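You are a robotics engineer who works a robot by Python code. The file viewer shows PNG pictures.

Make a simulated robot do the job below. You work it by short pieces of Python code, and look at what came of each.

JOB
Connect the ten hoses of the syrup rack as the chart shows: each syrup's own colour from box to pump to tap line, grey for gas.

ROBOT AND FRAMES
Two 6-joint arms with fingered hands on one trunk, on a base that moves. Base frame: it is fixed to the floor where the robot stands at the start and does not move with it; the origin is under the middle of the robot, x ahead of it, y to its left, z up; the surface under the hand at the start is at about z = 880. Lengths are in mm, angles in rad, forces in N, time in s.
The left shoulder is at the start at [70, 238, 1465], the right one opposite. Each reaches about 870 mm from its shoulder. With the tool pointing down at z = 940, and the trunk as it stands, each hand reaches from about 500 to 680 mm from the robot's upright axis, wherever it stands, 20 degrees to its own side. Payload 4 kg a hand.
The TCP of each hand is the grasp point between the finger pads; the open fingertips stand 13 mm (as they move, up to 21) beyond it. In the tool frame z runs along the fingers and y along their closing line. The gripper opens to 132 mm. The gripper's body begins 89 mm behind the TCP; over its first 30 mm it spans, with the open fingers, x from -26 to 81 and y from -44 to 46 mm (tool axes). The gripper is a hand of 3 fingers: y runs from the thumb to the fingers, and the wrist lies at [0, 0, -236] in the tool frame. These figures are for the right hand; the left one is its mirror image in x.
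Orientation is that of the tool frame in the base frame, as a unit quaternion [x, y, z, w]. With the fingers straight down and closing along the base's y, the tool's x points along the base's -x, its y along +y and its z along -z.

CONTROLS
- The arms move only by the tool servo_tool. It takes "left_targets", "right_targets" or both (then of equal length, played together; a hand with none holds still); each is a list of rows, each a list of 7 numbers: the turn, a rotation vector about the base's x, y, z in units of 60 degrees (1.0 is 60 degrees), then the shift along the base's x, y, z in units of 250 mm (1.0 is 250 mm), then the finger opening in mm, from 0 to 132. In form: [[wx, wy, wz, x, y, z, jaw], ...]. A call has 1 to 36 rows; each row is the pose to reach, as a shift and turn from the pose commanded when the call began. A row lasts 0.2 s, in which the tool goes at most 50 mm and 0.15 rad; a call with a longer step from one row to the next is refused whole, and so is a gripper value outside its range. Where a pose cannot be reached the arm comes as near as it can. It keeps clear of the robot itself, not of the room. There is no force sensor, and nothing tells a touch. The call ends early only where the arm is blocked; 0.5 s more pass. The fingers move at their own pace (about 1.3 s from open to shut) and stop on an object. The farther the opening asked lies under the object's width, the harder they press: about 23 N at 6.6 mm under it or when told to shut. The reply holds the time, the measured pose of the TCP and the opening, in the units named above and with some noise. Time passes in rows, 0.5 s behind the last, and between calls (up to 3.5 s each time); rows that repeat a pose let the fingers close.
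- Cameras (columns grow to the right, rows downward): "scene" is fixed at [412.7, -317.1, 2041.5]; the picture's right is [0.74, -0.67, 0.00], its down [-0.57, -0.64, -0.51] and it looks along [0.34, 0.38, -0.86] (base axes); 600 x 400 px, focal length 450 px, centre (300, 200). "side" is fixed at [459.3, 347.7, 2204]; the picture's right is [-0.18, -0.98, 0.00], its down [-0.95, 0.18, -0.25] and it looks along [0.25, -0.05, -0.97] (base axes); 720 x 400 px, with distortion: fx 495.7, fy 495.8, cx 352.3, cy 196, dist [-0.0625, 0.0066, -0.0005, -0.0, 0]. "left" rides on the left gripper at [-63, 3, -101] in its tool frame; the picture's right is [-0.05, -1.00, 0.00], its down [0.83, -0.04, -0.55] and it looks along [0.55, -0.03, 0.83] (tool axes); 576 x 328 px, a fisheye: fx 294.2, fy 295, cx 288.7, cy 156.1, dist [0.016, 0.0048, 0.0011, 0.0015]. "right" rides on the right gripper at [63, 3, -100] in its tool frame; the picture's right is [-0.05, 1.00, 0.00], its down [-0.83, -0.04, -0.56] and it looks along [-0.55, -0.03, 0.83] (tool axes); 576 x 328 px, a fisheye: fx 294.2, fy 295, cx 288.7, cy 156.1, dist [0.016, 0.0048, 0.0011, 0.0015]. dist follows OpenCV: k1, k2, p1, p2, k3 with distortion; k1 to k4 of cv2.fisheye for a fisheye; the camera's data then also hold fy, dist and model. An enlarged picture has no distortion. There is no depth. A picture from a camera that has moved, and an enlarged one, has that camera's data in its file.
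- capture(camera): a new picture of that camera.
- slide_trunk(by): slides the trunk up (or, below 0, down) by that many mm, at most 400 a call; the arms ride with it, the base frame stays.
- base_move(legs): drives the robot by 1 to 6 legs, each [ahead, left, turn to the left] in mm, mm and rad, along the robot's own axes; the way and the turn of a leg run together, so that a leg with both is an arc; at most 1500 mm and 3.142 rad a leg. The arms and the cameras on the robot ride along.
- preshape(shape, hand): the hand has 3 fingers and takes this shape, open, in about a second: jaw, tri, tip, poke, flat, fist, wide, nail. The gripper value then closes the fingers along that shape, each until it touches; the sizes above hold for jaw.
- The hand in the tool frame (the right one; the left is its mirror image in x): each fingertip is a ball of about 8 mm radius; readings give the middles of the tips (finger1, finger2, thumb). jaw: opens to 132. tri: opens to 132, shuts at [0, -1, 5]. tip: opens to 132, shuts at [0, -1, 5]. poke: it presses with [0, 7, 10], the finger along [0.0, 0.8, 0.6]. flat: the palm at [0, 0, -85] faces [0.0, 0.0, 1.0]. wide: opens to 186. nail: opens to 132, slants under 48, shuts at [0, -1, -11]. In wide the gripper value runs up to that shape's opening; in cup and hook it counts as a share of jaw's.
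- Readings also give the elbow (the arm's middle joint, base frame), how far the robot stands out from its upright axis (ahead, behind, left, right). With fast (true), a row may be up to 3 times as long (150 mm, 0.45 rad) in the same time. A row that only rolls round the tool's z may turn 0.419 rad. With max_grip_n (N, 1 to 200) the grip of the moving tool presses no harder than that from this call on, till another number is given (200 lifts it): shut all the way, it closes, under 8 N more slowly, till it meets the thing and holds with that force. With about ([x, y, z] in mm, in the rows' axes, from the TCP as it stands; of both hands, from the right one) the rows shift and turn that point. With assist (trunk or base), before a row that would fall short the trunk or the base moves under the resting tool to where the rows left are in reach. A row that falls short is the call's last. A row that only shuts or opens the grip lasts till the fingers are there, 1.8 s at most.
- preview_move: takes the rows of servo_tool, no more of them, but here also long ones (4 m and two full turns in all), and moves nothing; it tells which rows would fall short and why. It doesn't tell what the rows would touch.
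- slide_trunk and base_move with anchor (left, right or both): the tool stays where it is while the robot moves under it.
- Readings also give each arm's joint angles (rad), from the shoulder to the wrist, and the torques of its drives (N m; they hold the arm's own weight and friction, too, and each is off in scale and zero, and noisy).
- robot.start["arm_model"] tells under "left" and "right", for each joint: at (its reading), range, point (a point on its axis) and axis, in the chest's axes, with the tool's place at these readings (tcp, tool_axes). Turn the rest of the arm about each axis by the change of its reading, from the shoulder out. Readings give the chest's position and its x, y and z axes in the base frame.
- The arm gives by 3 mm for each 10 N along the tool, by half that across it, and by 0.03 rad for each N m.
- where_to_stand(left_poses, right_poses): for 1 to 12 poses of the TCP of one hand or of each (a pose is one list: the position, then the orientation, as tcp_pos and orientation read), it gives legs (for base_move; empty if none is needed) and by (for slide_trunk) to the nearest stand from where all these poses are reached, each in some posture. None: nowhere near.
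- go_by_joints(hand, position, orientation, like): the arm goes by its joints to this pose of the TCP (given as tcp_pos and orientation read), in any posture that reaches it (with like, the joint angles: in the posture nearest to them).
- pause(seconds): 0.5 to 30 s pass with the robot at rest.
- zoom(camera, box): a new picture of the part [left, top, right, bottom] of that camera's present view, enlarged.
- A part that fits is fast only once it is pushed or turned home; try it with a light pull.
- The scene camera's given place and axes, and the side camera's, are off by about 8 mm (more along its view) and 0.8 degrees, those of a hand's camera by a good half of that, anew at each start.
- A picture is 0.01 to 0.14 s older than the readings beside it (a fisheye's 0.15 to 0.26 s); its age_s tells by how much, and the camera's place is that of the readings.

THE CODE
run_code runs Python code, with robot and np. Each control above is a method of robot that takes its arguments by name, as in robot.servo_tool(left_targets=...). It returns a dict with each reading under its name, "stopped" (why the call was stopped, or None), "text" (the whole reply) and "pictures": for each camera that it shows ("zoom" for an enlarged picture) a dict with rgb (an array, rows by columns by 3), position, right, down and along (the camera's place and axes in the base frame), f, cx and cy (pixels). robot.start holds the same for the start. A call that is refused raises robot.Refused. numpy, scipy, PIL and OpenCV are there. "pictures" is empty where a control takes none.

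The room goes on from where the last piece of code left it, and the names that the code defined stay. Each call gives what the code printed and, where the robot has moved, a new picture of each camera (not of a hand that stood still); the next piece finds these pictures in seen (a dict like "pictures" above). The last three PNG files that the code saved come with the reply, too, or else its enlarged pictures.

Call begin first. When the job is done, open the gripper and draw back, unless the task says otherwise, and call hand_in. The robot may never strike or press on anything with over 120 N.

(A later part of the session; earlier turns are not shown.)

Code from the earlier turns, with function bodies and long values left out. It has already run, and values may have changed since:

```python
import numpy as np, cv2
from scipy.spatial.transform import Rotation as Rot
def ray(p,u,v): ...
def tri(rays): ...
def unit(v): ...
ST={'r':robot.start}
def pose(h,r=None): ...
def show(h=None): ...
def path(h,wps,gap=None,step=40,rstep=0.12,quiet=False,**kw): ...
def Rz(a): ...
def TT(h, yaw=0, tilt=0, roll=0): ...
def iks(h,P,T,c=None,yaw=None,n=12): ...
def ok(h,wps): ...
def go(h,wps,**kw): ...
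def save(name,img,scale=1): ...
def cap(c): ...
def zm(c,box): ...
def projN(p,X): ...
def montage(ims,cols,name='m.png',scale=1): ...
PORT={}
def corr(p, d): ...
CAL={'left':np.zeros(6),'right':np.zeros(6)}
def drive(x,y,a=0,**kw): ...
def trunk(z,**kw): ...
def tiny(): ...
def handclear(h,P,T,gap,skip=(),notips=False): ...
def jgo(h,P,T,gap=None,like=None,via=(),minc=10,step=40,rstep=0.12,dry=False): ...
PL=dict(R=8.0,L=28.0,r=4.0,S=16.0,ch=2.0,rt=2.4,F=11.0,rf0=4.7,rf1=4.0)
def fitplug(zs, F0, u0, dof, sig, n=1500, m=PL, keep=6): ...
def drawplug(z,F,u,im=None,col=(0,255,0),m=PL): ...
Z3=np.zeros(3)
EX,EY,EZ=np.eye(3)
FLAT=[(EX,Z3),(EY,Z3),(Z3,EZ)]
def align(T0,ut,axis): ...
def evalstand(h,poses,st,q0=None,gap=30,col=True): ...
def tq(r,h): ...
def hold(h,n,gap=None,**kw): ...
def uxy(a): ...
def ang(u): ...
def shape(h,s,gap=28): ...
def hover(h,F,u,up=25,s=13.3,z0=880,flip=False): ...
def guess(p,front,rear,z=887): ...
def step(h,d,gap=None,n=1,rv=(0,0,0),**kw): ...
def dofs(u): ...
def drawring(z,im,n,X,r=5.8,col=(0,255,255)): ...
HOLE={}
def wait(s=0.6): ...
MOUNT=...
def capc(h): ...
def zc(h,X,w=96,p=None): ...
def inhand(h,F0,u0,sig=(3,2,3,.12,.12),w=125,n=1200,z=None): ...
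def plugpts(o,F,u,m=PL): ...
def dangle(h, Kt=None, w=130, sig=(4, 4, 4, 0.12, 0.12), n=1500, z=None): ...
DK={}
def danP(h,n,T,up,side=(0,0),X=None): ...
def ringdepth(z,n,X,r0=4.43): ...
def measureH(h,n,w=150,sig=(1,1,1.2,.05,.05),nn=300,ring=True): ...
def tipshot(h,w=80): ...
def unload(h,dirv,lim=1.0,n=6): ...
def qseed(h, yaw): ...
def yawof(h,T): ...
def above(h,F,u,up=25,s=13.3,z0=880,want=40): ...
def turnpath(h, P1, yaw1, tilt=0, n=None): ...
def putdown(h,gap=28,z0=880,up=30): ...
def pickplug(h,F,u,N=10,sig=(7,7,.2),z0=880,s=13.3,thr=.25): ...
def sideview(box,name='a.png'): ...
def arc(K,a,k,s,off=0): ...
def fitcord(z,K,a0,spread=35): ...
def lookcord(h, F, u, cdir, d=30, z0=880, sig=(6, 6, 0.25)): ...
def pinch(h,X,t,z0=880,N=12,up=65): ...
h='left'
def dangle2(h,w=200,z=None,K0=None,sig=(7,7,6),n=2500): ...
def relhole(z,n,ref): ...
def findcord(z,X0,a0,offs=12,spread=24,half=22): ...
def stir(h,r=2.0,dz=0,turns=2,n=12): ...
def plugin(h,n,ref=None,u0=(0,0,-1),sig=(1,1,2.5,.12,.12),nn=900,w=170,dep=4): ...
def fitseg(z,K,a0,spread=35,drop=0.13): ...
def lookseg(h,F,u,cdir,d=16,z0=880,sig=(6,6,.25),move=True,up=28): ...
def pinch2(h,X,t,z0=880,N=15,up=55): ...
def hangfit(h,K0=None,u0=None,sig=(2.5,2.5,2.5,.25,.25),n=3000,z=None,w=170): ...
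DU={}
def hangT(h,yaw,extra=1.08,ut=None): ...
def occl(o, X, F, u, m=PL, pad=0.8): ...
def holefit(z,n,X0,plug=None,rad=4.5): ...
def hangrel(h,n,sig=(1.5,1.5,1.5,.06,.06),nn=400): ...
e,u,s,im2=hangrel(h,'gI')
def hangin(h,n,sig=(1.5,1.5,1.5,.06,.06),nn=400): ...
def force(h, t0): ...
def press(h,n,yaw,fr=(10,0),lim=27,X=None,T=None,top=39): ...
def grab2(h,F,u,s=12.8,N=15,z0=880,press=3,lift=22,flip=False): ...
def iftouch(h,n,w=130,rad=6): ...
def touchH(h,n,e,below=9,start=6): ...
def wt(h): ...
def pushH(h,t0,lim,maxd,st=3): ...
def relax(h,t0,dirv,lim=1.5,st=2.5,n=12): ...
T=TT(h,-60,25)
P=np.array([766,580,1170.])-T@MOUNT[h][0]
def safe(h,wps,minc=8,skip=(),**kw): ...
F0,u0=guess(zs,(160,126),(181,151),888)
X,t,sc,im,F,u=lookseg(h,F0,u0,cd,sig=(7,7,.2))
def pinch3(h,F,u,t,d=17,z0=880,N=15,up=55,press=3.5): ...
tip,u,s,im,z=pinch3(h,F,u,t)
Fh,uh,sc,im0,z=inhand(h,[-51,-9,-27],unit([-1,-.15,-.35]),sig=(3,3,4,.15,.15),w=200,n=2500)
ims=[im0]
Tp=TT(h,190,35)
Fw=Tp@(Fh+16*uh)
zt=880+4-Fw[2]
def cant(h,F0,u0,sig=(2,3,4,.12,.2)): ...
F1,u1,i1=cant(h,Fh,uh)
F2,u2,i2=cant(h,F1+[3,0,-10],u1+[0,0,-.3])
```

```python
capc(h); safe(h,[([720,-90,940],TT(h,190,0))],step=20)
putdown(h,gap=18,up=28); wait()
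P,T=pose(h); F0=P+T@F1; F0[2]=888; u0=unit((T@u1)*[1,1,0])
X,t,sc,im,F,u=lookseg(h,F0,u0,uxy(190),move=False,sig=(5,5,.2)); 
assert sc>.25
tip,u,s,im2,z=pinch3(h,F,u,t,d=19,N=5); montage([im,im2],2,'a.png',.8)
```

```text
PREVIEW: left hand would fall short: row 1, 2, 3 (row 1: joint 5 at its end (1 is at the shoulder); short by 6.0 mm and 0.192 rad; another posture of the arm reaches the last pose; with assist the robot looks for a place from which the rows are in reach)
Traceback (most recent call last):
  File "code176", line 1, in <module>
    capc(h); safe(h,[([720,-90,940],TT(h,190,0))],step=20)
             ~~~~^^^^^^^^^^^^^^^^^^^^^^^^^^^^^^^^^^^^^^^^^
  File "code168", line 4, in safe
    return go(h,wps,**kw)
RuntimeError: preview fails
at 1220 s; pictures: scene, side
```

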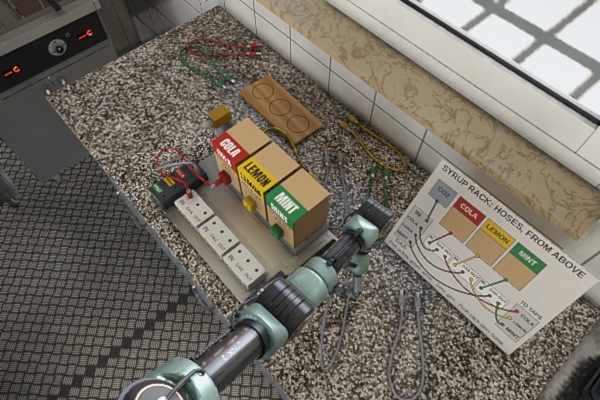

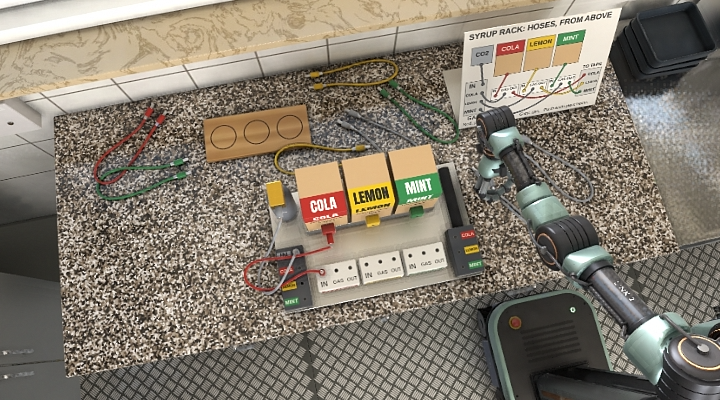

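```python
show(h); P,T=pose(h)
for wp in ([(P+[-30,0,-15],T),([720,-90,940],TT(h,190,0))],[(P+[0,0,-15],T),([720,-90,940],TT(h,190,0))],[(P+[-10,0,-20],T),([700,-90,940],TT(h,190,0))]):
    print(ok(h,wp))
w=jgo(h,np.array([720,-90,940.]),TT(h,190,0),like=qseed(h,190),dry=True); print(ok(h,w))
```

```text
left P [721.1 -88.9 959.4] x [-0.819, -0.148, 0.554] z [-0.545, -0.095, -0.833] gap 0.0 q [0.84, 0.15, 0.0, 0.59, 0.12, -2.01, 1.62]
base [221.3, -399.6, 0.006] chest [222.5, -401.5, 1421.5] t 1219.2 stopped None
PREVIEW: left hand would fall short: row 1, 2, 3, 4 (row 1: joint 5 at its end (1 is at the shoulder); short by 31.0 mm and 0.0 rad; another posture of the arm reaches the last pose; with assist the robot looks for a place from which the rows are in reach)
False
True
PREVIEW: left hand would fall short: row 2 (row 2: joint 5 at its end (1 is at the shoulder); short by 4.0 mm and 0.105 rad; another posture of the arm reaches the last pose; with assist the robot looks for a place from which the rows are in reach)
False
jgo [0.3, 0.19, 0.0, 1.51, 0.19, -1.81, 1.72] clear (36.0, 'counter', [-12.0, 8.0, 4.0]) 6
True
at 1220 s; pictures: scene, side
```

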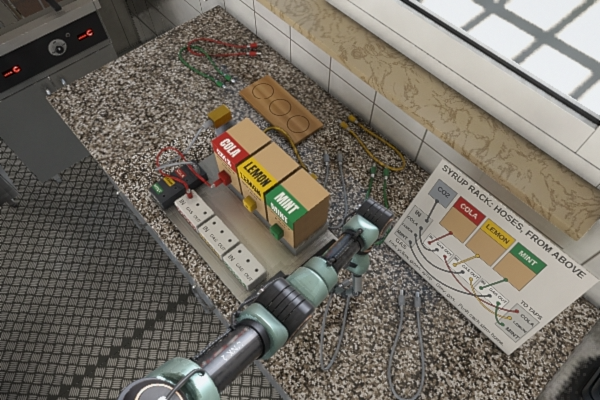

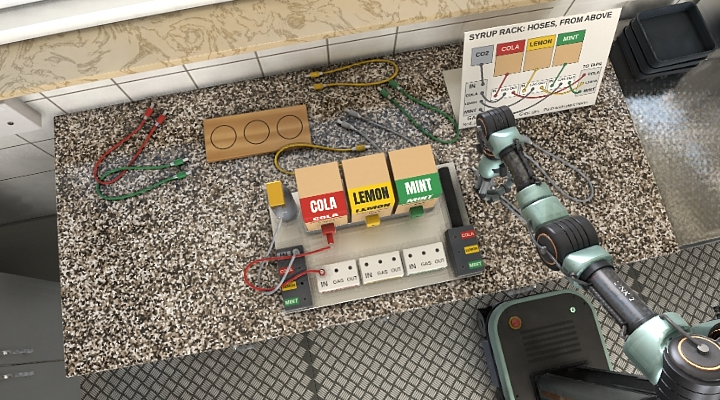

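```python
go(h,[(P+[0,0,-15],T),([720,-90,940],TT(h,190,0))],step=20)
putdown(h,gap=18,up=28); wait()
P,T=pose(h); F0=P+T@F1; F0[2]=888; u0=unit((T@u1)*[1,1,0])
X,t,sc,im,F,u=lookseg(h,F0,u0,uxy(190),move=False,sig=(5,5,.2)); save('a.png',im)
assert sc>.25
tip,u,s,im2,z=pinch3(h,F,u,t,d=19,N=5); montage([im,im2],2,'a.png',.8)
```

```text
seg: F [764.3 -89.2 888. ] 26 0.129 pinch [717.2 -98.6 888. ] 157 0.11 bend 49
Traceback (most recent call last):
  File "code178", line 5, in <module>
    assert sc>.25
           ^^^^^^
AssertionError
at 1227 s; pictures: scene, left, side, a.png
```

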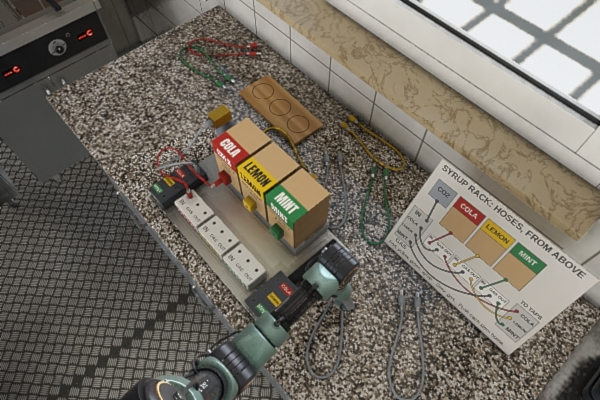

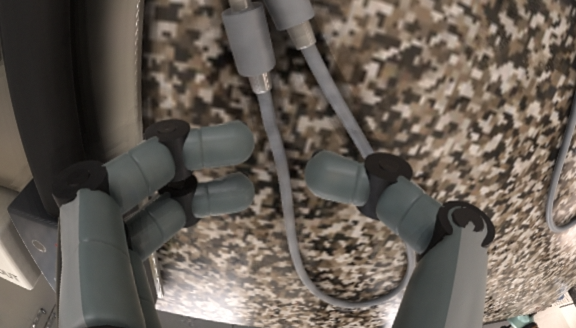

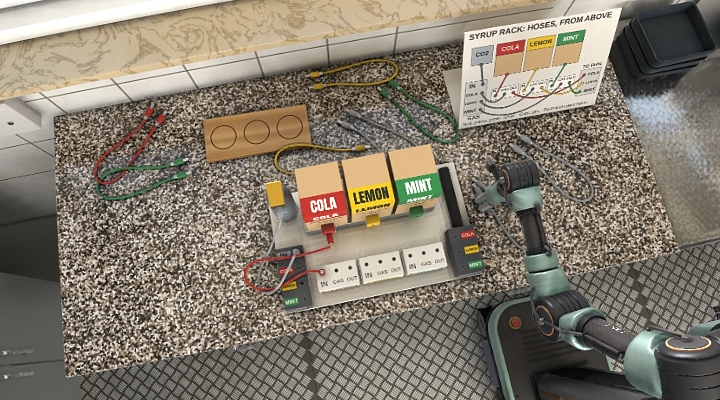

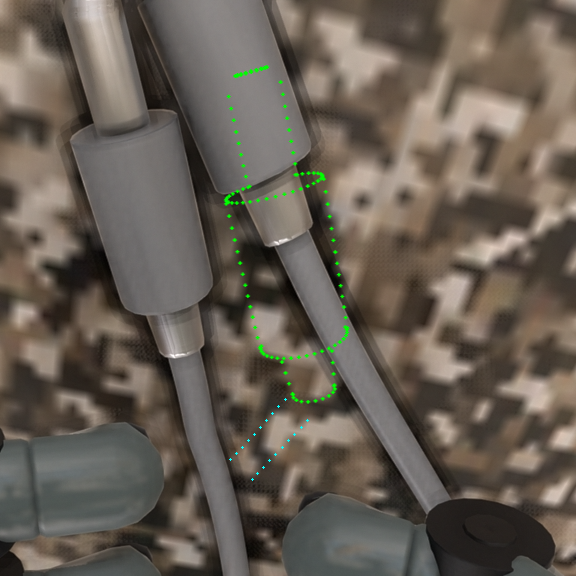

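```python
capc(h); safe(h,[([765,-80,945],TT(h,200,0))]); wait()
p=capc(h); z=zc(h,[780,-80,888],260); montage([z['rgb']],1,'a.png',1.4); print(z['position'])
```

```text
[ 827.2  -57.7 1043.7]
at 1228 s; pictures: scene, left, side, a.png
```

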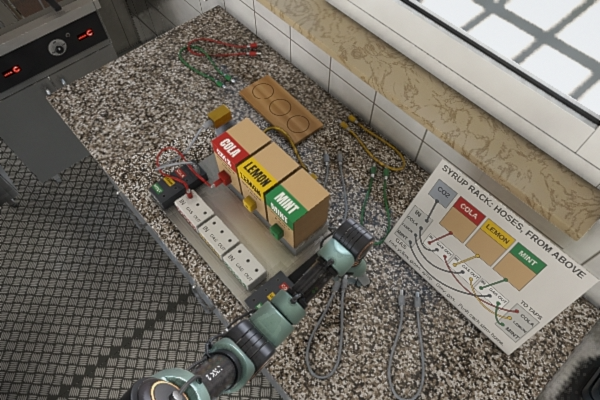

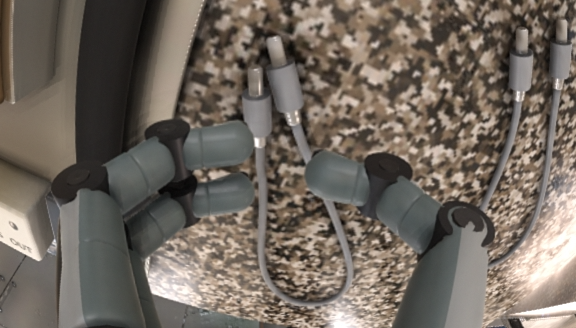

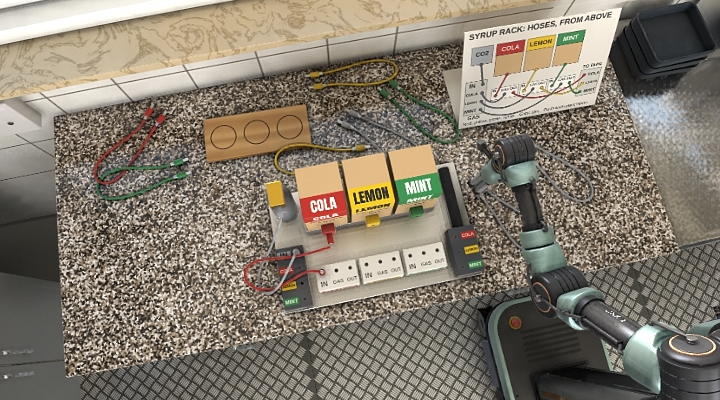

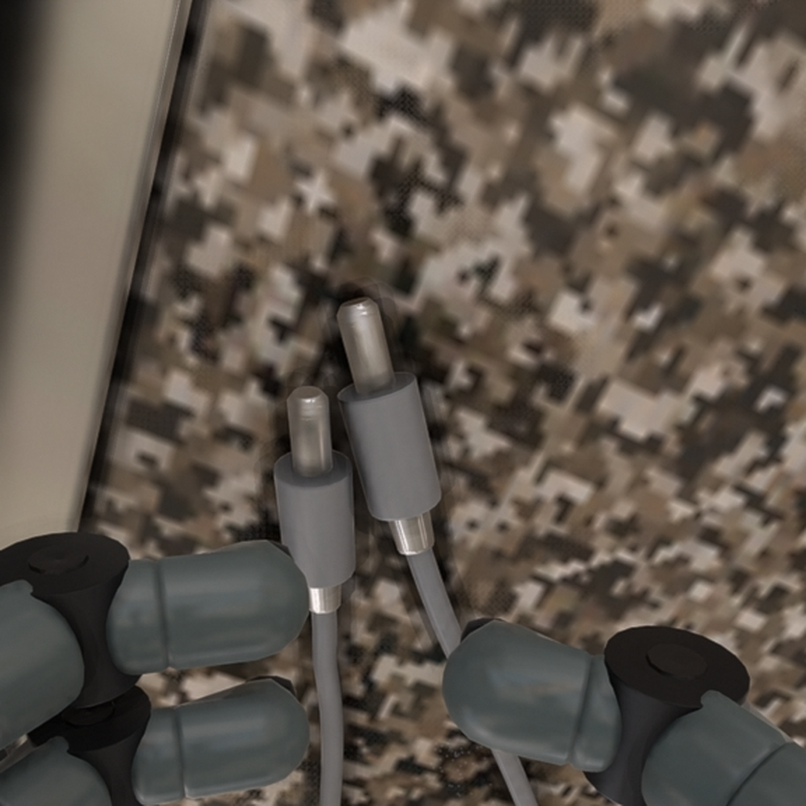

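```python
FB,uB=guess(z,(378/1.4,385/1.4),(405/1.4,515/1.4),888); FB,uB,sB=fitplug(z,FB,uB,FLAT,(3,3,.1),n=600); print(FB,ang(uB),sB)
FA,uA=guess(z,(311/1.4,467/1.4),(318/1.4,583/1.4),888); FA,uA,sA=fitplug(z,FA,uA,dofs(uA),(3,3,2,.1,.2),n=1200); print(FA,uA.round(2).tolist(),sA)
def TH(h,yaw=0,down=0): return TT(h,yaw+180,-90+down)
for n in ('gC','cG'):
  P=PORT[n]+[11.5,0,60]
  for st_ in ([0,PORT[n][1]-300,0,1490],[0,PORT[n][1]-300,0,1350],[0,PORT[n][1]-300,0,1200],[-100,PORT[n][1]-300,0,1350],[-150,PORT[n][1]-300,0,1200],[-150,PORT[n][1]-300,0,1100],[100,PORT[n][1]-300,0,1490]):
    print(n,st_[0],st_[3],[np.round(q,2).tolist() for q in iks(h,P,TH(h),c=[st_[0],st_[1],st_[3]],yaw=0,n=12)])
  break
```

```text
[786.5 -71.6 888. ] 36.59471931797213 0.471
[767.  -65.6 890.5] [0.91, 0.39, 0.14] 0.384
gC 0 1490 [[0.22, 0.11, 0.0, 0.77, -0.04, 0.58, 1.72]]
gC 0 1350 [[0.01, 0.17, 0.0, 1.51, -0.03, 0.05, 1.77]]
gC 0 1200 [[0.05, 0.27, 0.0, 1.94, 0.03, -0.41, 1.81]]
gC -100 1350 [[0.35, 0.13, 0.0, 1.08, -0.3, 0.15, 1.99], [0.35, 0.13, 0.0, 1.08, 2.84, -0.15, -1.15]]
gC -150 1200 [[0.52, 0.15, 0.0, 1.3, 0.29, -0.26, 1.42], [0.52, 0.15, 0.0, 1.3, -2.85, 0.26, -1.72]]
gC -150 1100 [[0.62, 0.17, 0.0, 1.47, 0.2, -0.52, 1.54]]
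gC 100 1490 [[-0.14, 0.14, 0.0, 1.19, 0.04, 0.52, 1.67]]
at 1228 s; pictures: none, as the robot has not moved
```

```python
LL=PL['L']+PL['F']
def seg2(h,F,u,t,z0=880,sig=(3,3,.1),spread=25,w=200,n=900):
    wait(.5); z=zc(h,F-26*u,w); v=unit(F-LL*u-z['position'])
    F2,u2,sc=fitplug(z,[F[0],F[1],z0+8],u,FLAT,sig,n=n,keep=4)
    F2,u2,sc=fitplug(z,F2,u2,FLAT+[(v,Z3),(Z3,np.cross(u2,EZ))],(.8,.8,.03,2.,.05),n=200,keep=3); K=F2-LL*u2
    Kk,t2,s2,pp=fitseg(z,K,ang(t),spread=spread); im=drawplug(z,F2,u2)
    for p in projN(z,pp): cv2.circle(im,(int(p[0]),int(p[1])),1,(0,255,255),-1)
    print('seg2: F',F2,round(ang(u2)),'uz',round(u2[2],2),sc,'K',Kk,'cord',round(ang(t2)),round(s2,2))
    return F2,u2,Kk,t2,min(sc,s2),im
shape(h,'nail',12)
tB=-uB; XB=FB-(LL+16.5)*uB
capc(h); safe(h,turnpath(h,[XB[0],XB[1],945],(200,ang(uB))))
P,T=hover(h,XB,-tB,25,0); go(h,[(P,T)])
F,u,K,t,sc,im=seg2(h,FB,uB,tB); save('a.png',im,1.3)
```

```text
seg2: F [786.9 -71.6 888.9] 37 uz 0.01 0.325 K [758.  -93.1 888.5] cord -138 0.5
at 1237 s; pictures: scene, left, side, a.png
```

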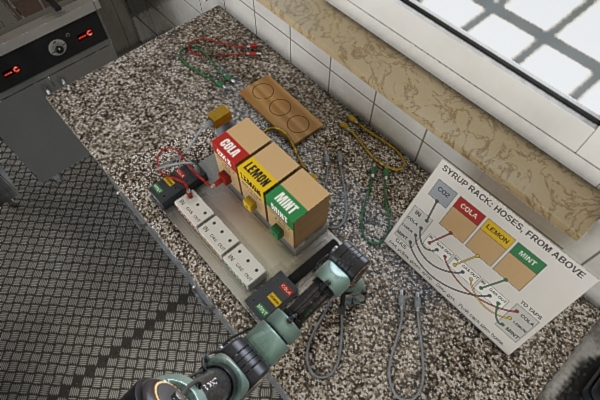

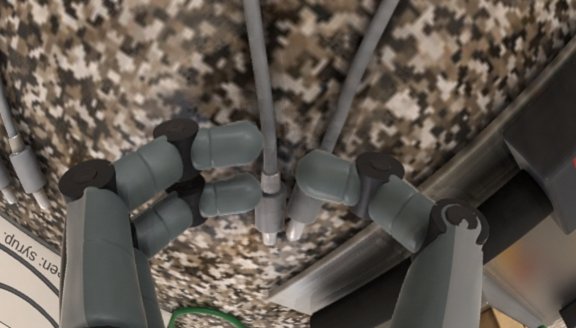

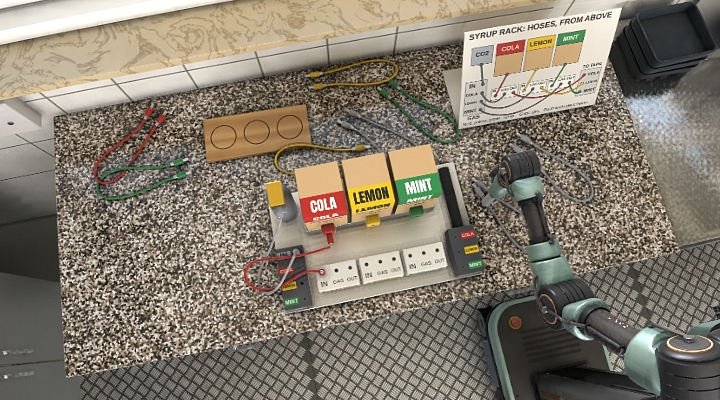

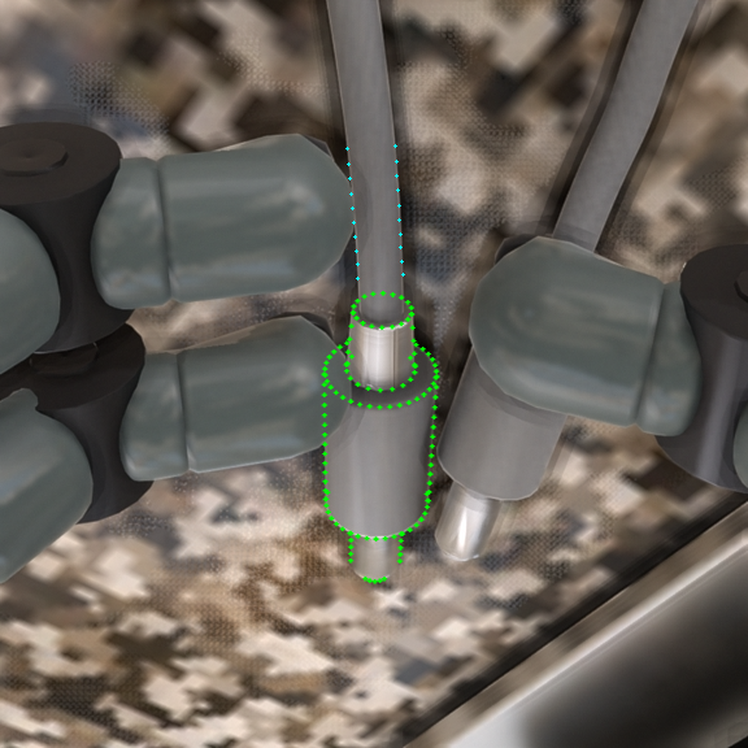

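```python
def pinchH(h,F,u,K,t,d=17,z0=880,N=14,up=40,press=3.5,refit=True):
    P,T=hover(h,K+d*t,-t,0,0,z0)
    go(h,[(P+[0,0,10],T)],step=8)
    if refit:
        F2,u2,K2,t2,sc,im=seg2(h,F,u,t,z0,sig=(1.5,1.5,.03),spread=8,n=200)
        if sc>.22 and np.linalg.norm(K2-K)<5: P,T=hover(h,K2+d*t2,-t2,0,0,z0)
        print('fix',P-pose(h)[0])
    path(h,[(P+[0,0,6],T),(P-[0,0,press],T)],step=5)
    r=hold(h,6,gap=0,max_grip_n=N); r=step(h,[0,0,15],n=3); r=step(h,[0,0,up-15],n=3); print(r[h+'_fingertips']); wait(1)
def heldfit(h,K0=None,u0=None,sig=(2.5,2,3,.2,.2),n=2000,w=150,z=None):
    P,T=pose(h); Kt=DK[h] if K0 is None else np.array(K0,float); ut=DU[h] if u0 is None else unit(u0)
    return hangfit(h,Kt,T@ut,sig,n,z or zc(h,P+T@(Kt+22*ut),w))
pinchH(h,F,u,K,t)
tip,u,s,im,z=heldfit(h,[17,-3,-12],[1,0,0]); save('a.png',im)
```

```text
seg2: F [788.3 -71.8 889.2] 37 uz 0.01 0.395 K [759.3 -93.2 888.9] cord -139 0.46
fix [  0.4   0.6 -11.4]
[[-12.5, 3.9, -9.6], [12.2, 4.8, -10.1], [-0.6, -12.5, -12.0]]
hang K [ 16.5  -5.4 -10.5] u tool [0.998, -0.06, -0.021] tip [795.6 -53.1 924.3] lean [44.9 45. ] 0.37
at 1244 s; pictures: scene, left, side, a.png
```

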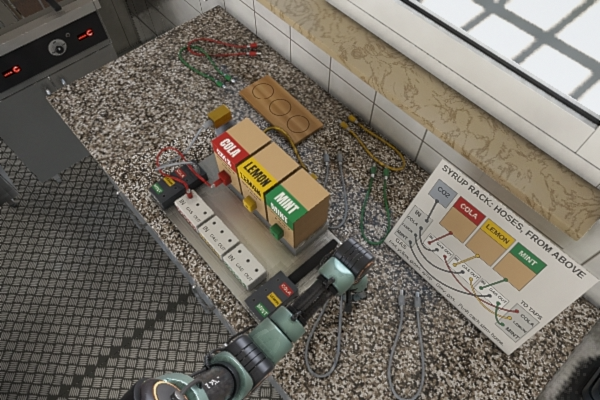

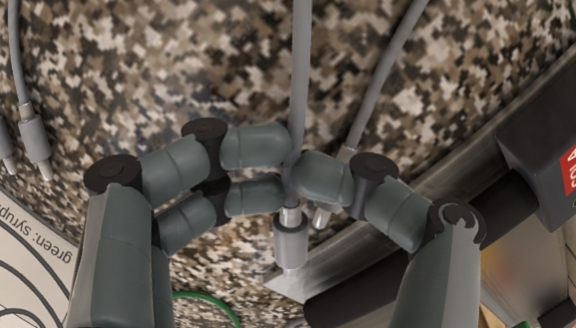

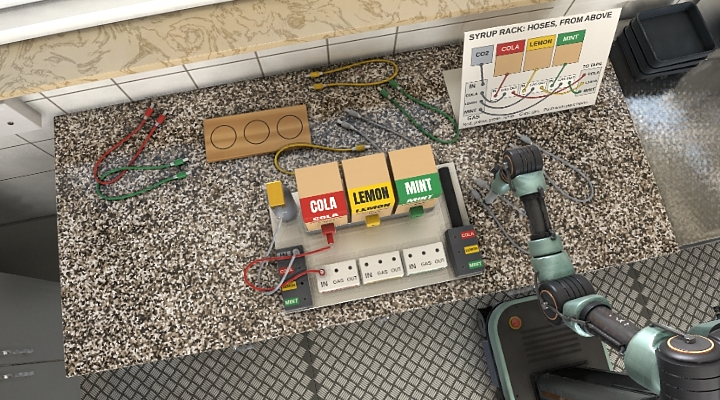

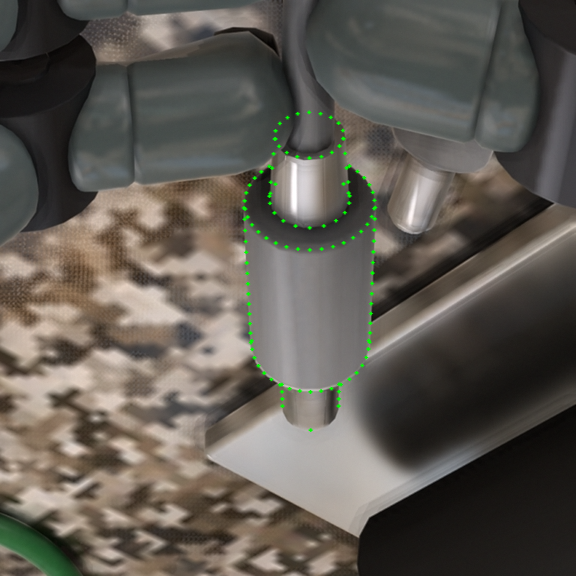

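```python
trunk(1490); capc(h)
safe(h,[([730,-105,1040],TT(h,20,20)),([720,-105,1140],TT(h,0,50))],step=25,rstep=.08)
drive(0,-400,0,anchor='left'); capc(h)
safe(h,[([690,-105,1330],TT(h,0,70)),([650,-105,1520],TT(h,0,88))],step=30,rstep=.08); wait(2); show(h)
zz=corr(zm('scene',[200,100,500,400]),CAL['scene']); tiny()
```

```text
base [2.9, -404.6, 0.012] None
left P [ 649.1 -105.8 1518.1] x [0.03, 0.001, 1.0] z [1.0, -0.001, -0.03] gap 0.0 q [0.58, 0.35, 0.0, 2.18, 0.22, -1.19, -1.36]
base [2.9, -404.6, 0.012] chest [5.8, -402.4, 1489.8] t 1261.7 stopped None
at 1263 s; pictures: scene, right, left, side, t.png
```

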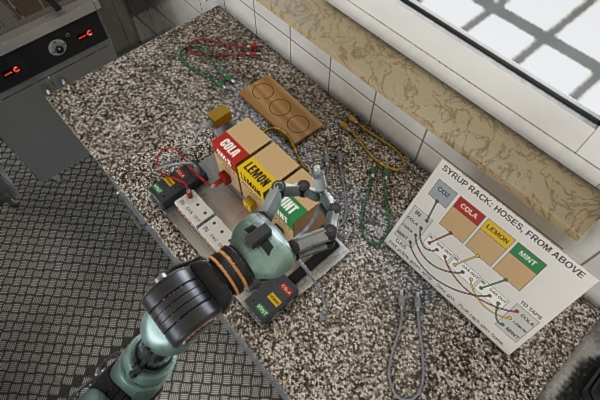

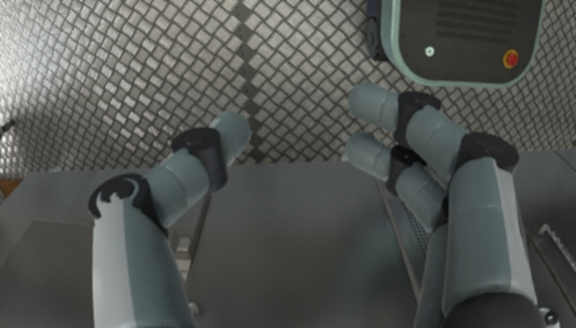

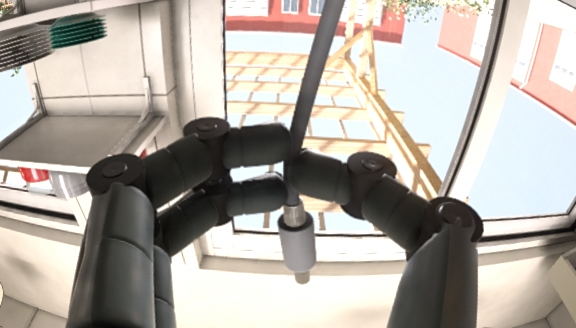

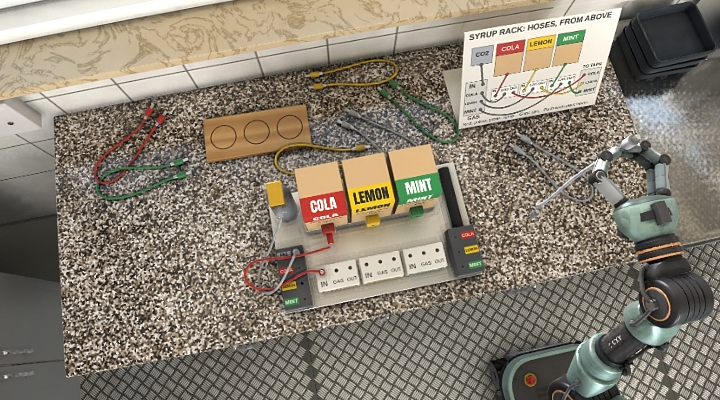

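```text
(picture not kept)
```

```python
SS=lambda: (corr(cap('side'),CAL['side']),corr(cap('scene'),CAL['scene']))
ps,pc=SS(); print(tri([ray(ps,537,207),ray(pc,324,318)]))
P,T=pose(h)
def rollto(h,T1,sign,P1=None,n=6):
    P,T=pose(h); R=T.T@T1; a=np.arctan2(R[1,0],R[0,0]); 
    if a*sign<0: a+=sign*2*np.pi
    res=Rot.from_matrix(T1@(T@Rz(np.degrees(a))).T).as_rotvec(); P1=P if P1 is None else np.array(P1,float)
    return [(P+(P1-P)*i/n,Rot.from_rotvec(res*i/n).as_matrix()@T@Rz(np.degrees(a)*i/n)) for i in range(1,n+1)]
wps=rollto(h,TH(h),-1,[650,-105,1560]); print([np.round(w[1][:,0],1).tolist() for w in wps])
go(h,wps,rstep=.12); wait(2); show(h)
```

```text
(array([ 645.1, -141.2, 1069.7]), [10.96, 10.96])
[[0.0, 0.5, 0.9], [0.0, 0.9, 0.5], [0.0, 1.0, -0.0], [-0.0, 0.9, -0.5], [-0.0, 0.5, -0.9], [-0.0, 0.0, -1.0]]
left P [ 650.1 -103.5 1561.5] x [0.004, 0.003, -1.0] z [1.0, -0.006, 0.004] gap 0.0 q [0.69, 0.35, 0.0, 2.16, 0.25, -1.24, 1.77]
base [2.9, -404.6, 0.012] chest [5.8, -402.4, 1489.8] t 1278.0 stopped None
at 1278 s; pictures: scene, left, side
```

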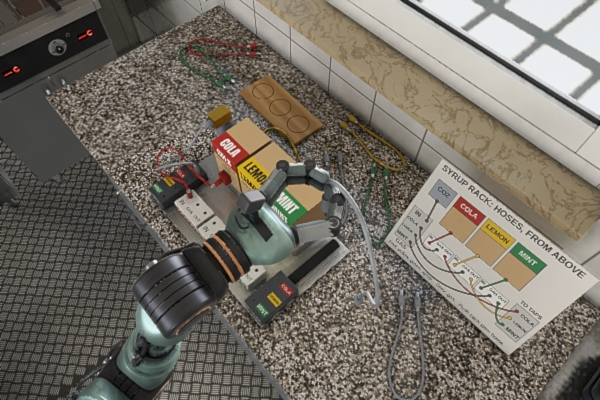

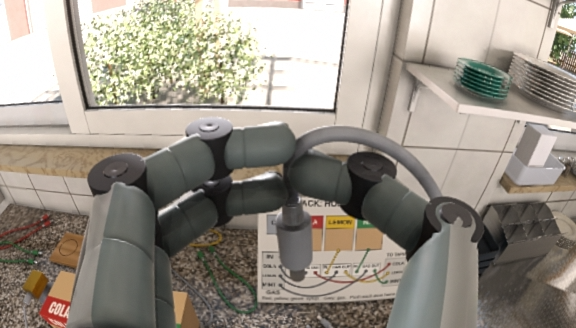

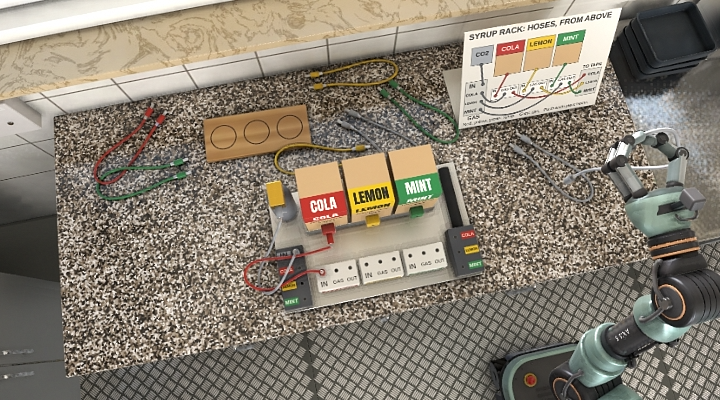

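```python
P,T=pose(h); T1=TH(h)@Rz(-66); print(T1[:,0])
go(h,[(P,T1)],rstep=.12); wait(2); p1=cap('scene')['rgb'][120:330,230:450]; q1=capc(h)['rgb']
go(h,[(P,TH(h))],rstep=.08); wait(2); show(h)
montage([q1,p1],2,'a.png')
```

```text
[-0.  -0.9 -0.4]
left P [ 649.8 -103.2 1564.3] x [-0.003, -0.004, -1.0] z [1.0, 0.001, -0.003] gap 0.0 q [0.7, 0.34, 0.0, 2.16, 0.24, -1.26, 1.77]
base [2.9, -404.6, 0.012] chest [5.1, -402.8, 1490.2] t 1291.8 stopped None
at 1292 s; pictures: scene, left, side, a.png
```

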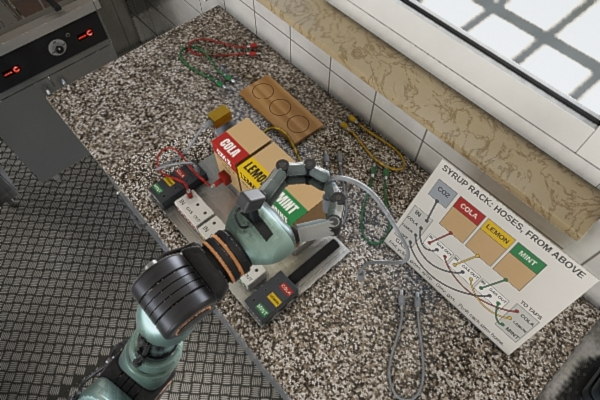

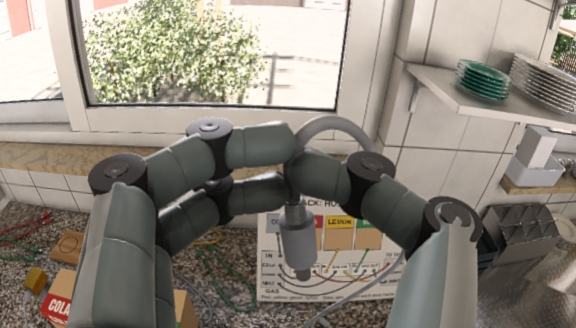

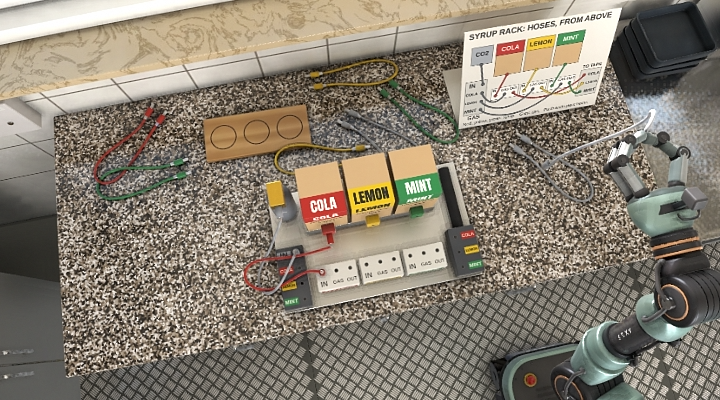

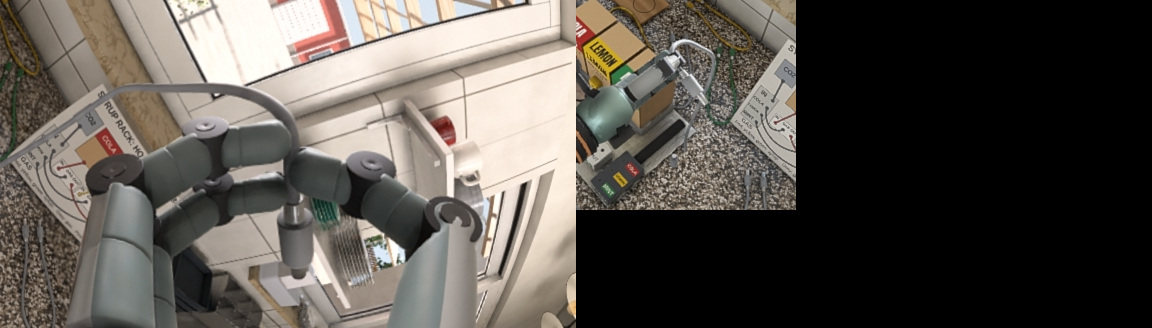

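```python
for bx in (-20,-60):
  for zt in (1140,1190):
    print(bx,zt,evalstand(h,[(PORT['mG']+[11.5,0,130],TH(h)),(PORT['mG']+[11.5,0,40],TH(h))],[bx,126-300,0,zt],np.array([.3,.25,0,1.8,0,-.5,1.7])))
capc(h); go(h,[([590,-100,1500],TH(h))],step=20)
drive(-30,-400,0)
trunk(1160); wait(1); capc(h); P,T=pose(h); print(P)
safe(h,[([590,-90,1080],TH(h))],step=15); wait(1); show()
```

```text
-20 1140 (np.float64(0.37637146201651994), [array([ 0.3,  0.4,  0. ,  2.1,  0.1, -0.8,  1.8]), array([ 0.1,  0.3,  0. ,  2. ,  0.1, -0.5,  1.8])])
-20 1190 (np.float64(0.29645648551340675), [array([ 0.2,  0.3,  0. ,  2.1,  0.1, -0.7,  1.8]), array([ 0. ,  0.3,  0. ,  1.9,  0. , -0.4,  1.8])])
-60 1140 (np.float64(0.37181723536822575), [array([ 0.4,  0.3,  0. ,  2. ,  0.1, -0.8,  1.7]), array([ 0.2,  0.3,  0. ,  1.9,  0.1, -0.5,  1.7])])
-60 1190 (np.float64(0.2748613688821875), [array([ 0.3,  0.3,  0. ,  1.9,  0.1, -0.6,  1.7]), array([ 0.2,  0.2,  0. ,  1.8,  0.1, -0.4,  1.7])])
base [-25.5, -402.6, 0.009] None
[ 558.1  -95.3 1172.8]
left P [ 589.2  -90.4 1081.8] x [-0.003, -0.003, -1.0] z [1.0, -0.0, -0.003] gap 0.0 q [0.17, 0.46, 0.0, 2.24, 0.12, -0.83, 1.95]
right P [  37.9 -817.3  417.9] x [-1.0, -0.008, 0.002] z [-0.002, -0.0, -1.0] gap 40.0 q [-0.72, 0.44, 0.0, 1.32, 0.57, -0.63, -1.75]
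base [-25.3, -402.7, 0.009] chest [-26.1, -397.9, 1162.3] t 1310.1 stopped None
at 1310 s; pictures: scene, right, left, side
```

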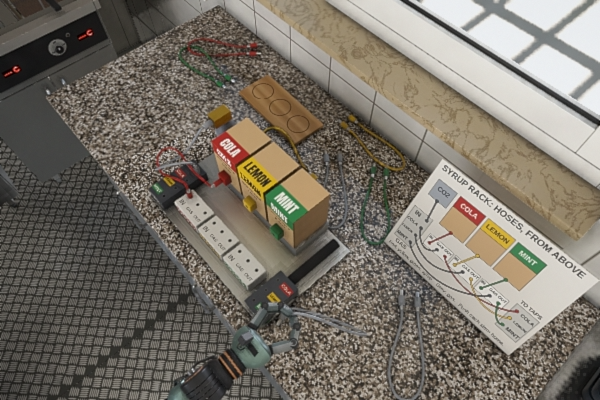

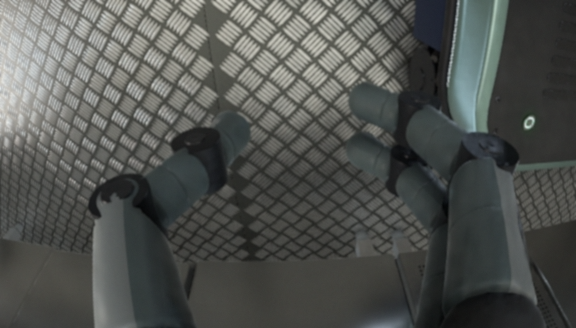

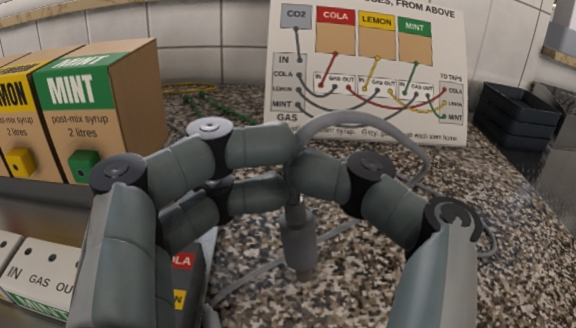

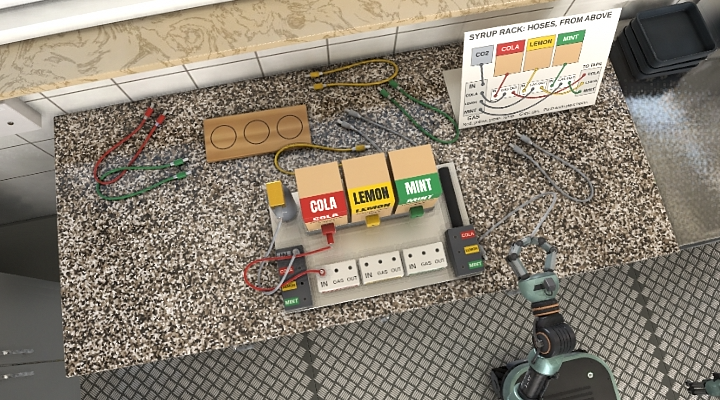

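```python
drive(-25,-190,0); wait(1)
tip,u,s,im0,z=heldfit(h,sig=(1.5,1.5,2,.08,.08),n=600)
T=align(TH(h),DU[h],np.array([0,0,-1.])); P=PORT['mG']+[0,0,14]-T@(DK[h]+52*DU[h]); print(P)
capc(h); safe(h,[(P+[0,0,25],T),(P,T)],step=12); wait(1)
def heldrel(h,n,sig=(1,1,1.2,.04,.04),nn=250,rad=4.5,w=150):
    tip,u,s,im,z=heldfit(h,sig=sig,n=nn,w=w); Hh,sf,vis=holefit(z,n,HOLE.get(n,PORT[n]),(tip-16*u,u),rad); drawring(z,im,n,Hh,r=5.3)
    print('   hole-tip',Hh-tip,'ring',round(sf,2),'seen',round(vis,2),'dX',Hh-PORT[n]); return Hh-tip,u,min(s,sf),im
e,u,s,im=heldrel(h,'mG',rad=7); save('a.png',im,1.3)
```

```text
base [-30.0, -184.9, 0.007] None
hang K [15.8 -6.7 -9.5] u tool [0.981, -0.168, -0.101] tip [ 574.6  108.9 1013.2] lean [-6.  -9.8] 0.333
[ 623.1  129.5 1018.7]
hang K [16.  -6.9 -9.6] u tool [0.981, -0.172, -0.089] tip [616.3 124.9 950.5] lean [ 0.6 -0.3] 0.283
   hole-tip [ -3.5   1.1 -15.5] ring 0.32 seen 1.0 dX [-2.6  0.4  0. ]
at 1318 s; pictures: scene, right, left, side, a.png
```

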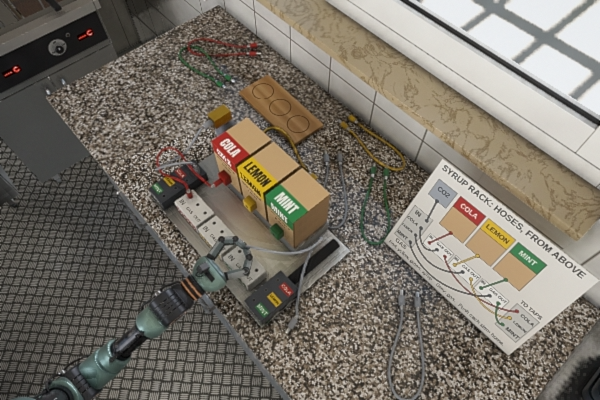

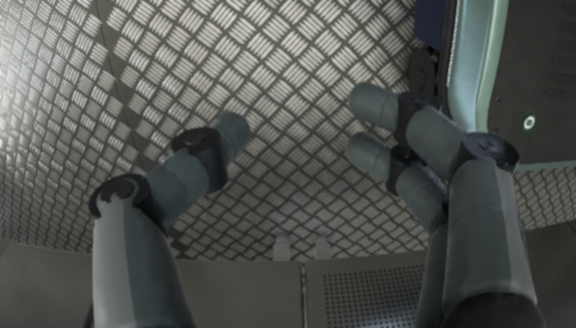

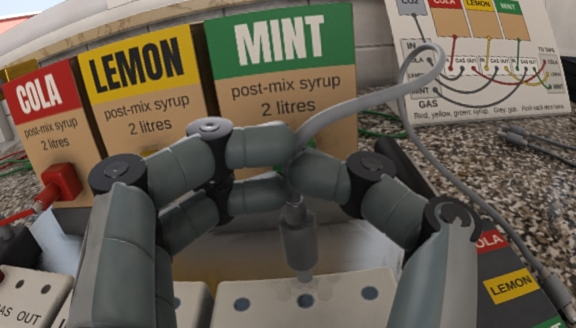

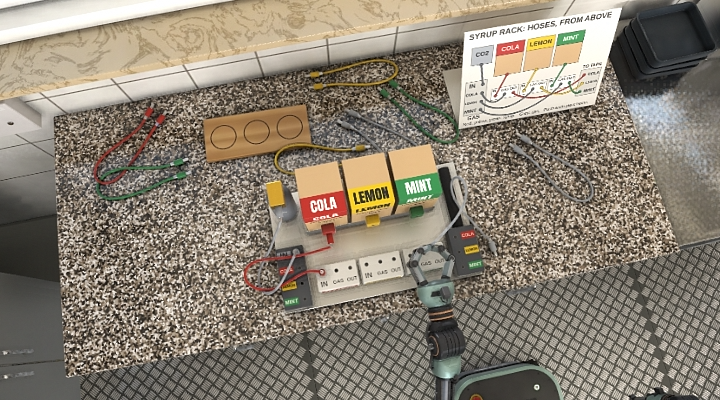

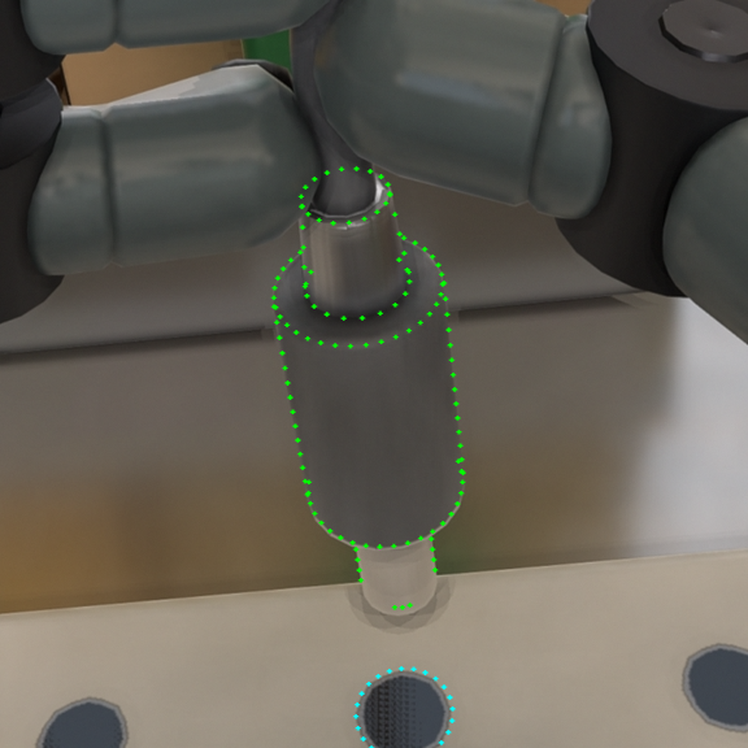

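```python
HOLE['mG']=PORT['mG']+[-2.6,.4,0]
def lookV(h,n,rad=3.5,sig=(.6,.6,.6,.03,.03),nn=150):
    wait(.5); P,T=pose(h); z=zc(h,P+T@(DK[h]+34*DU[h]),135)
    tip,u,s,im,z=heldfit(h,sig=sig,n=nn,z=z); X,sf,vis=holefit(z,n,HOLE.get(n,PORT[n]),(tip-16*u,u),rad); drawring(z,im,n,X,r=5.3)
    o=z['position']; v=tip-o; on=o+v*(X[2]-o[2])/v[2]; w=(X-on)*np.linalg.norm(v)/np.linalg.norm(on-o)
    print('   hole-tip',X-tip,'if touching',w,'ring',round(sf,2),'seen',round(vis,2)); return X-tip,w,u,min(s,sf),im
step(h,e+[0,0,3.5],n=5)
e,w,u,s,i1=lookV(h,'mG'); t0=tq(ST['r'],h)
step(h,[e[0],e[1],0],n=1); step(h,[0,0,e[2]-2.5],n=4)
e,w,u,s,i2=lookV(h,'mG'); print(force(h,t0))
montage([i1,i2],2,'a.png')
```

```text
hang K [16.1 -6.8 -9.5] u tool [0.98, -0.176, -0.092] tip [614.2 125.2 939.9] lean [ 0.4 -0.6] 0.294
   hole-tip [-0.1  0.4 -4.9] if touching [-3.8  0.2  0. ] ring 0.31 seen 0.68
hang K [16.2 -6.9 -9.3] u tool [0.979, -0.185, -0.08] tip [615.7 126.4 930.4] lean [ 1.2 -1. ] 0.304
   hole-tip [-1.3 -0.3  4.6] if touching [ 2.5 -0.1  0. ] ring 0.34 seen 0.53
[1.3 0.3 0.8]
at 1328 s; pictures: scene, left, side, a.png
```

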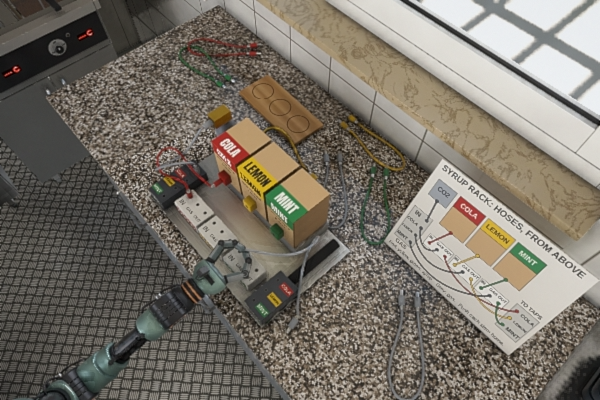

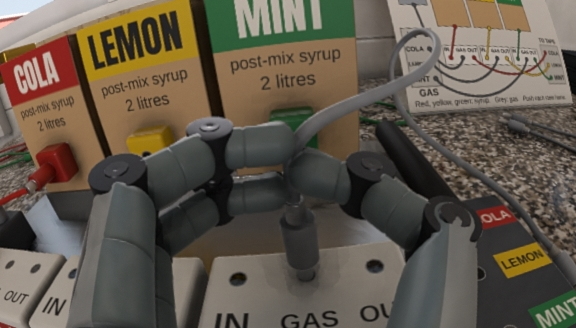

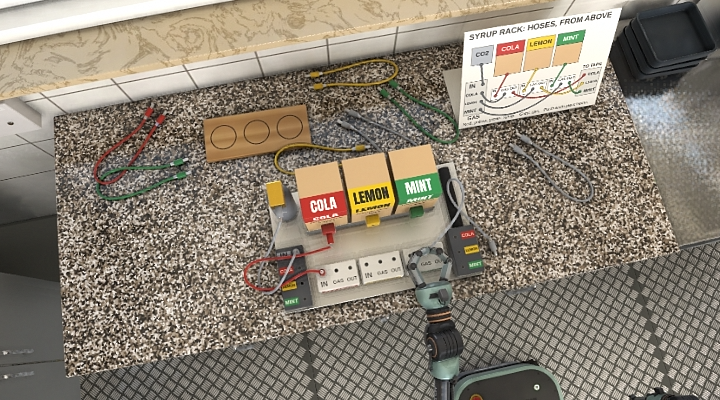

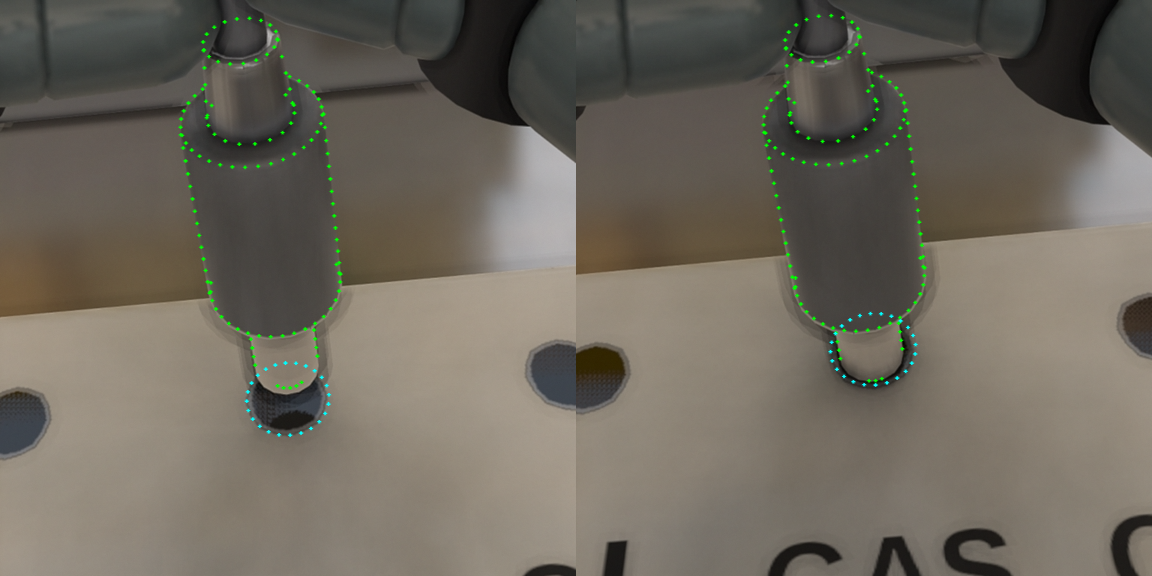

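```python
def pushV(h,n,t0,lim=22,N=14,st=3.5,u=None,K0=None):
    ims=[]; u=np.array([0,0,-1.]) if u is None else u
    for i in range(N):
        step(h,[u[0]*25,u[1]*25,-st],n=3); wait(.5); f=force(h,t0)
        P,T=pose(h); z=zc(h,P+T@(DK[h]+20*DU[h]),150)
        tip,u,s,im,z=heldfit(h,sig=(1.5,1,1,.04,.04),n=250,z=z); d=PORT[n][2]-tip[2]
        print('   depth %.1f'%d,'force',f,ST['r'][h+'_fingertips']); ims.append(im[60:540,120:460])
        if s<.18 or np.linalg.norm(u[:2])>.09 or np.linalg.norm(f)>lim: break
    return ims,d,f
hold(h,2,gap=0,max_grip_n=23)
ims,d,f=pushV(h,'mG',t0,lim=9,N=5,u=u); montage(ims,5,'a.png',.8)
```

```text
hang K [16.6 -7.4 -8.7] u tool [0.985, -0.151, -0.083] tip [614.8 126.7 927.1] lean [1.  0.9] 0.316
   depth 8.0 force [1.1 0.8 3.7] [[-11.2, 1.8, -11.3], [11.7, 2.8, -9.7], [-0.1, -11.5, -10.5]]
hang K [16.8 -7.4 -8.1] u tool [0.985, -0.148, -0.092] tip [615.2 126.1 924.6] lean [0.7 1.1] 0.311
   depth 10.5 force [-0.3 -0.4  4.8] [[-11.2, 1.8, -11.3], [11.7, 2.8, -9.7], [-0.1, -11.5, -10.5]]
hang K [16.4 -7.6 -8.2] u tool [0.981, -0.171, -0.096] tip [615.2 126.  921. ] lean [ 0.3 -0.1] 0.295
   depth 14.0 force [1.7 0.5 5.7] [[-11.2, 1.8, -11.3], [11.7, 2.8, -9.7], [-0.1, -11.5, -10.5]]
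hang K [15.7 -7.8 -8. ] u tool [0.98, -0.159, -0.121] tip [614.3 126.7 921.4] lean [-0.9  0.4] 0.29
   depth 13.6 force [-1.1  1.9  8.6] [[-11.2, 1.8, -11.3], [12.1, 2.8, -9.8], [-0.1, -11.5, -10.5]]
hang K [15.1 -7.8 -8. ] u tool [0.979, -0.163, -0.126] tip [614.3 126.7 920. ] lean [-1.   0.3] 0.284
   depth 15.1 force [-0.1  1.1 10.8] [[-11.8, 0.8, -11.1], [12.0, 2.1, -9.6], [-0.1, -11.5, -10.5]]
at 1337 s; pictures: scene, left, side, a.png
```

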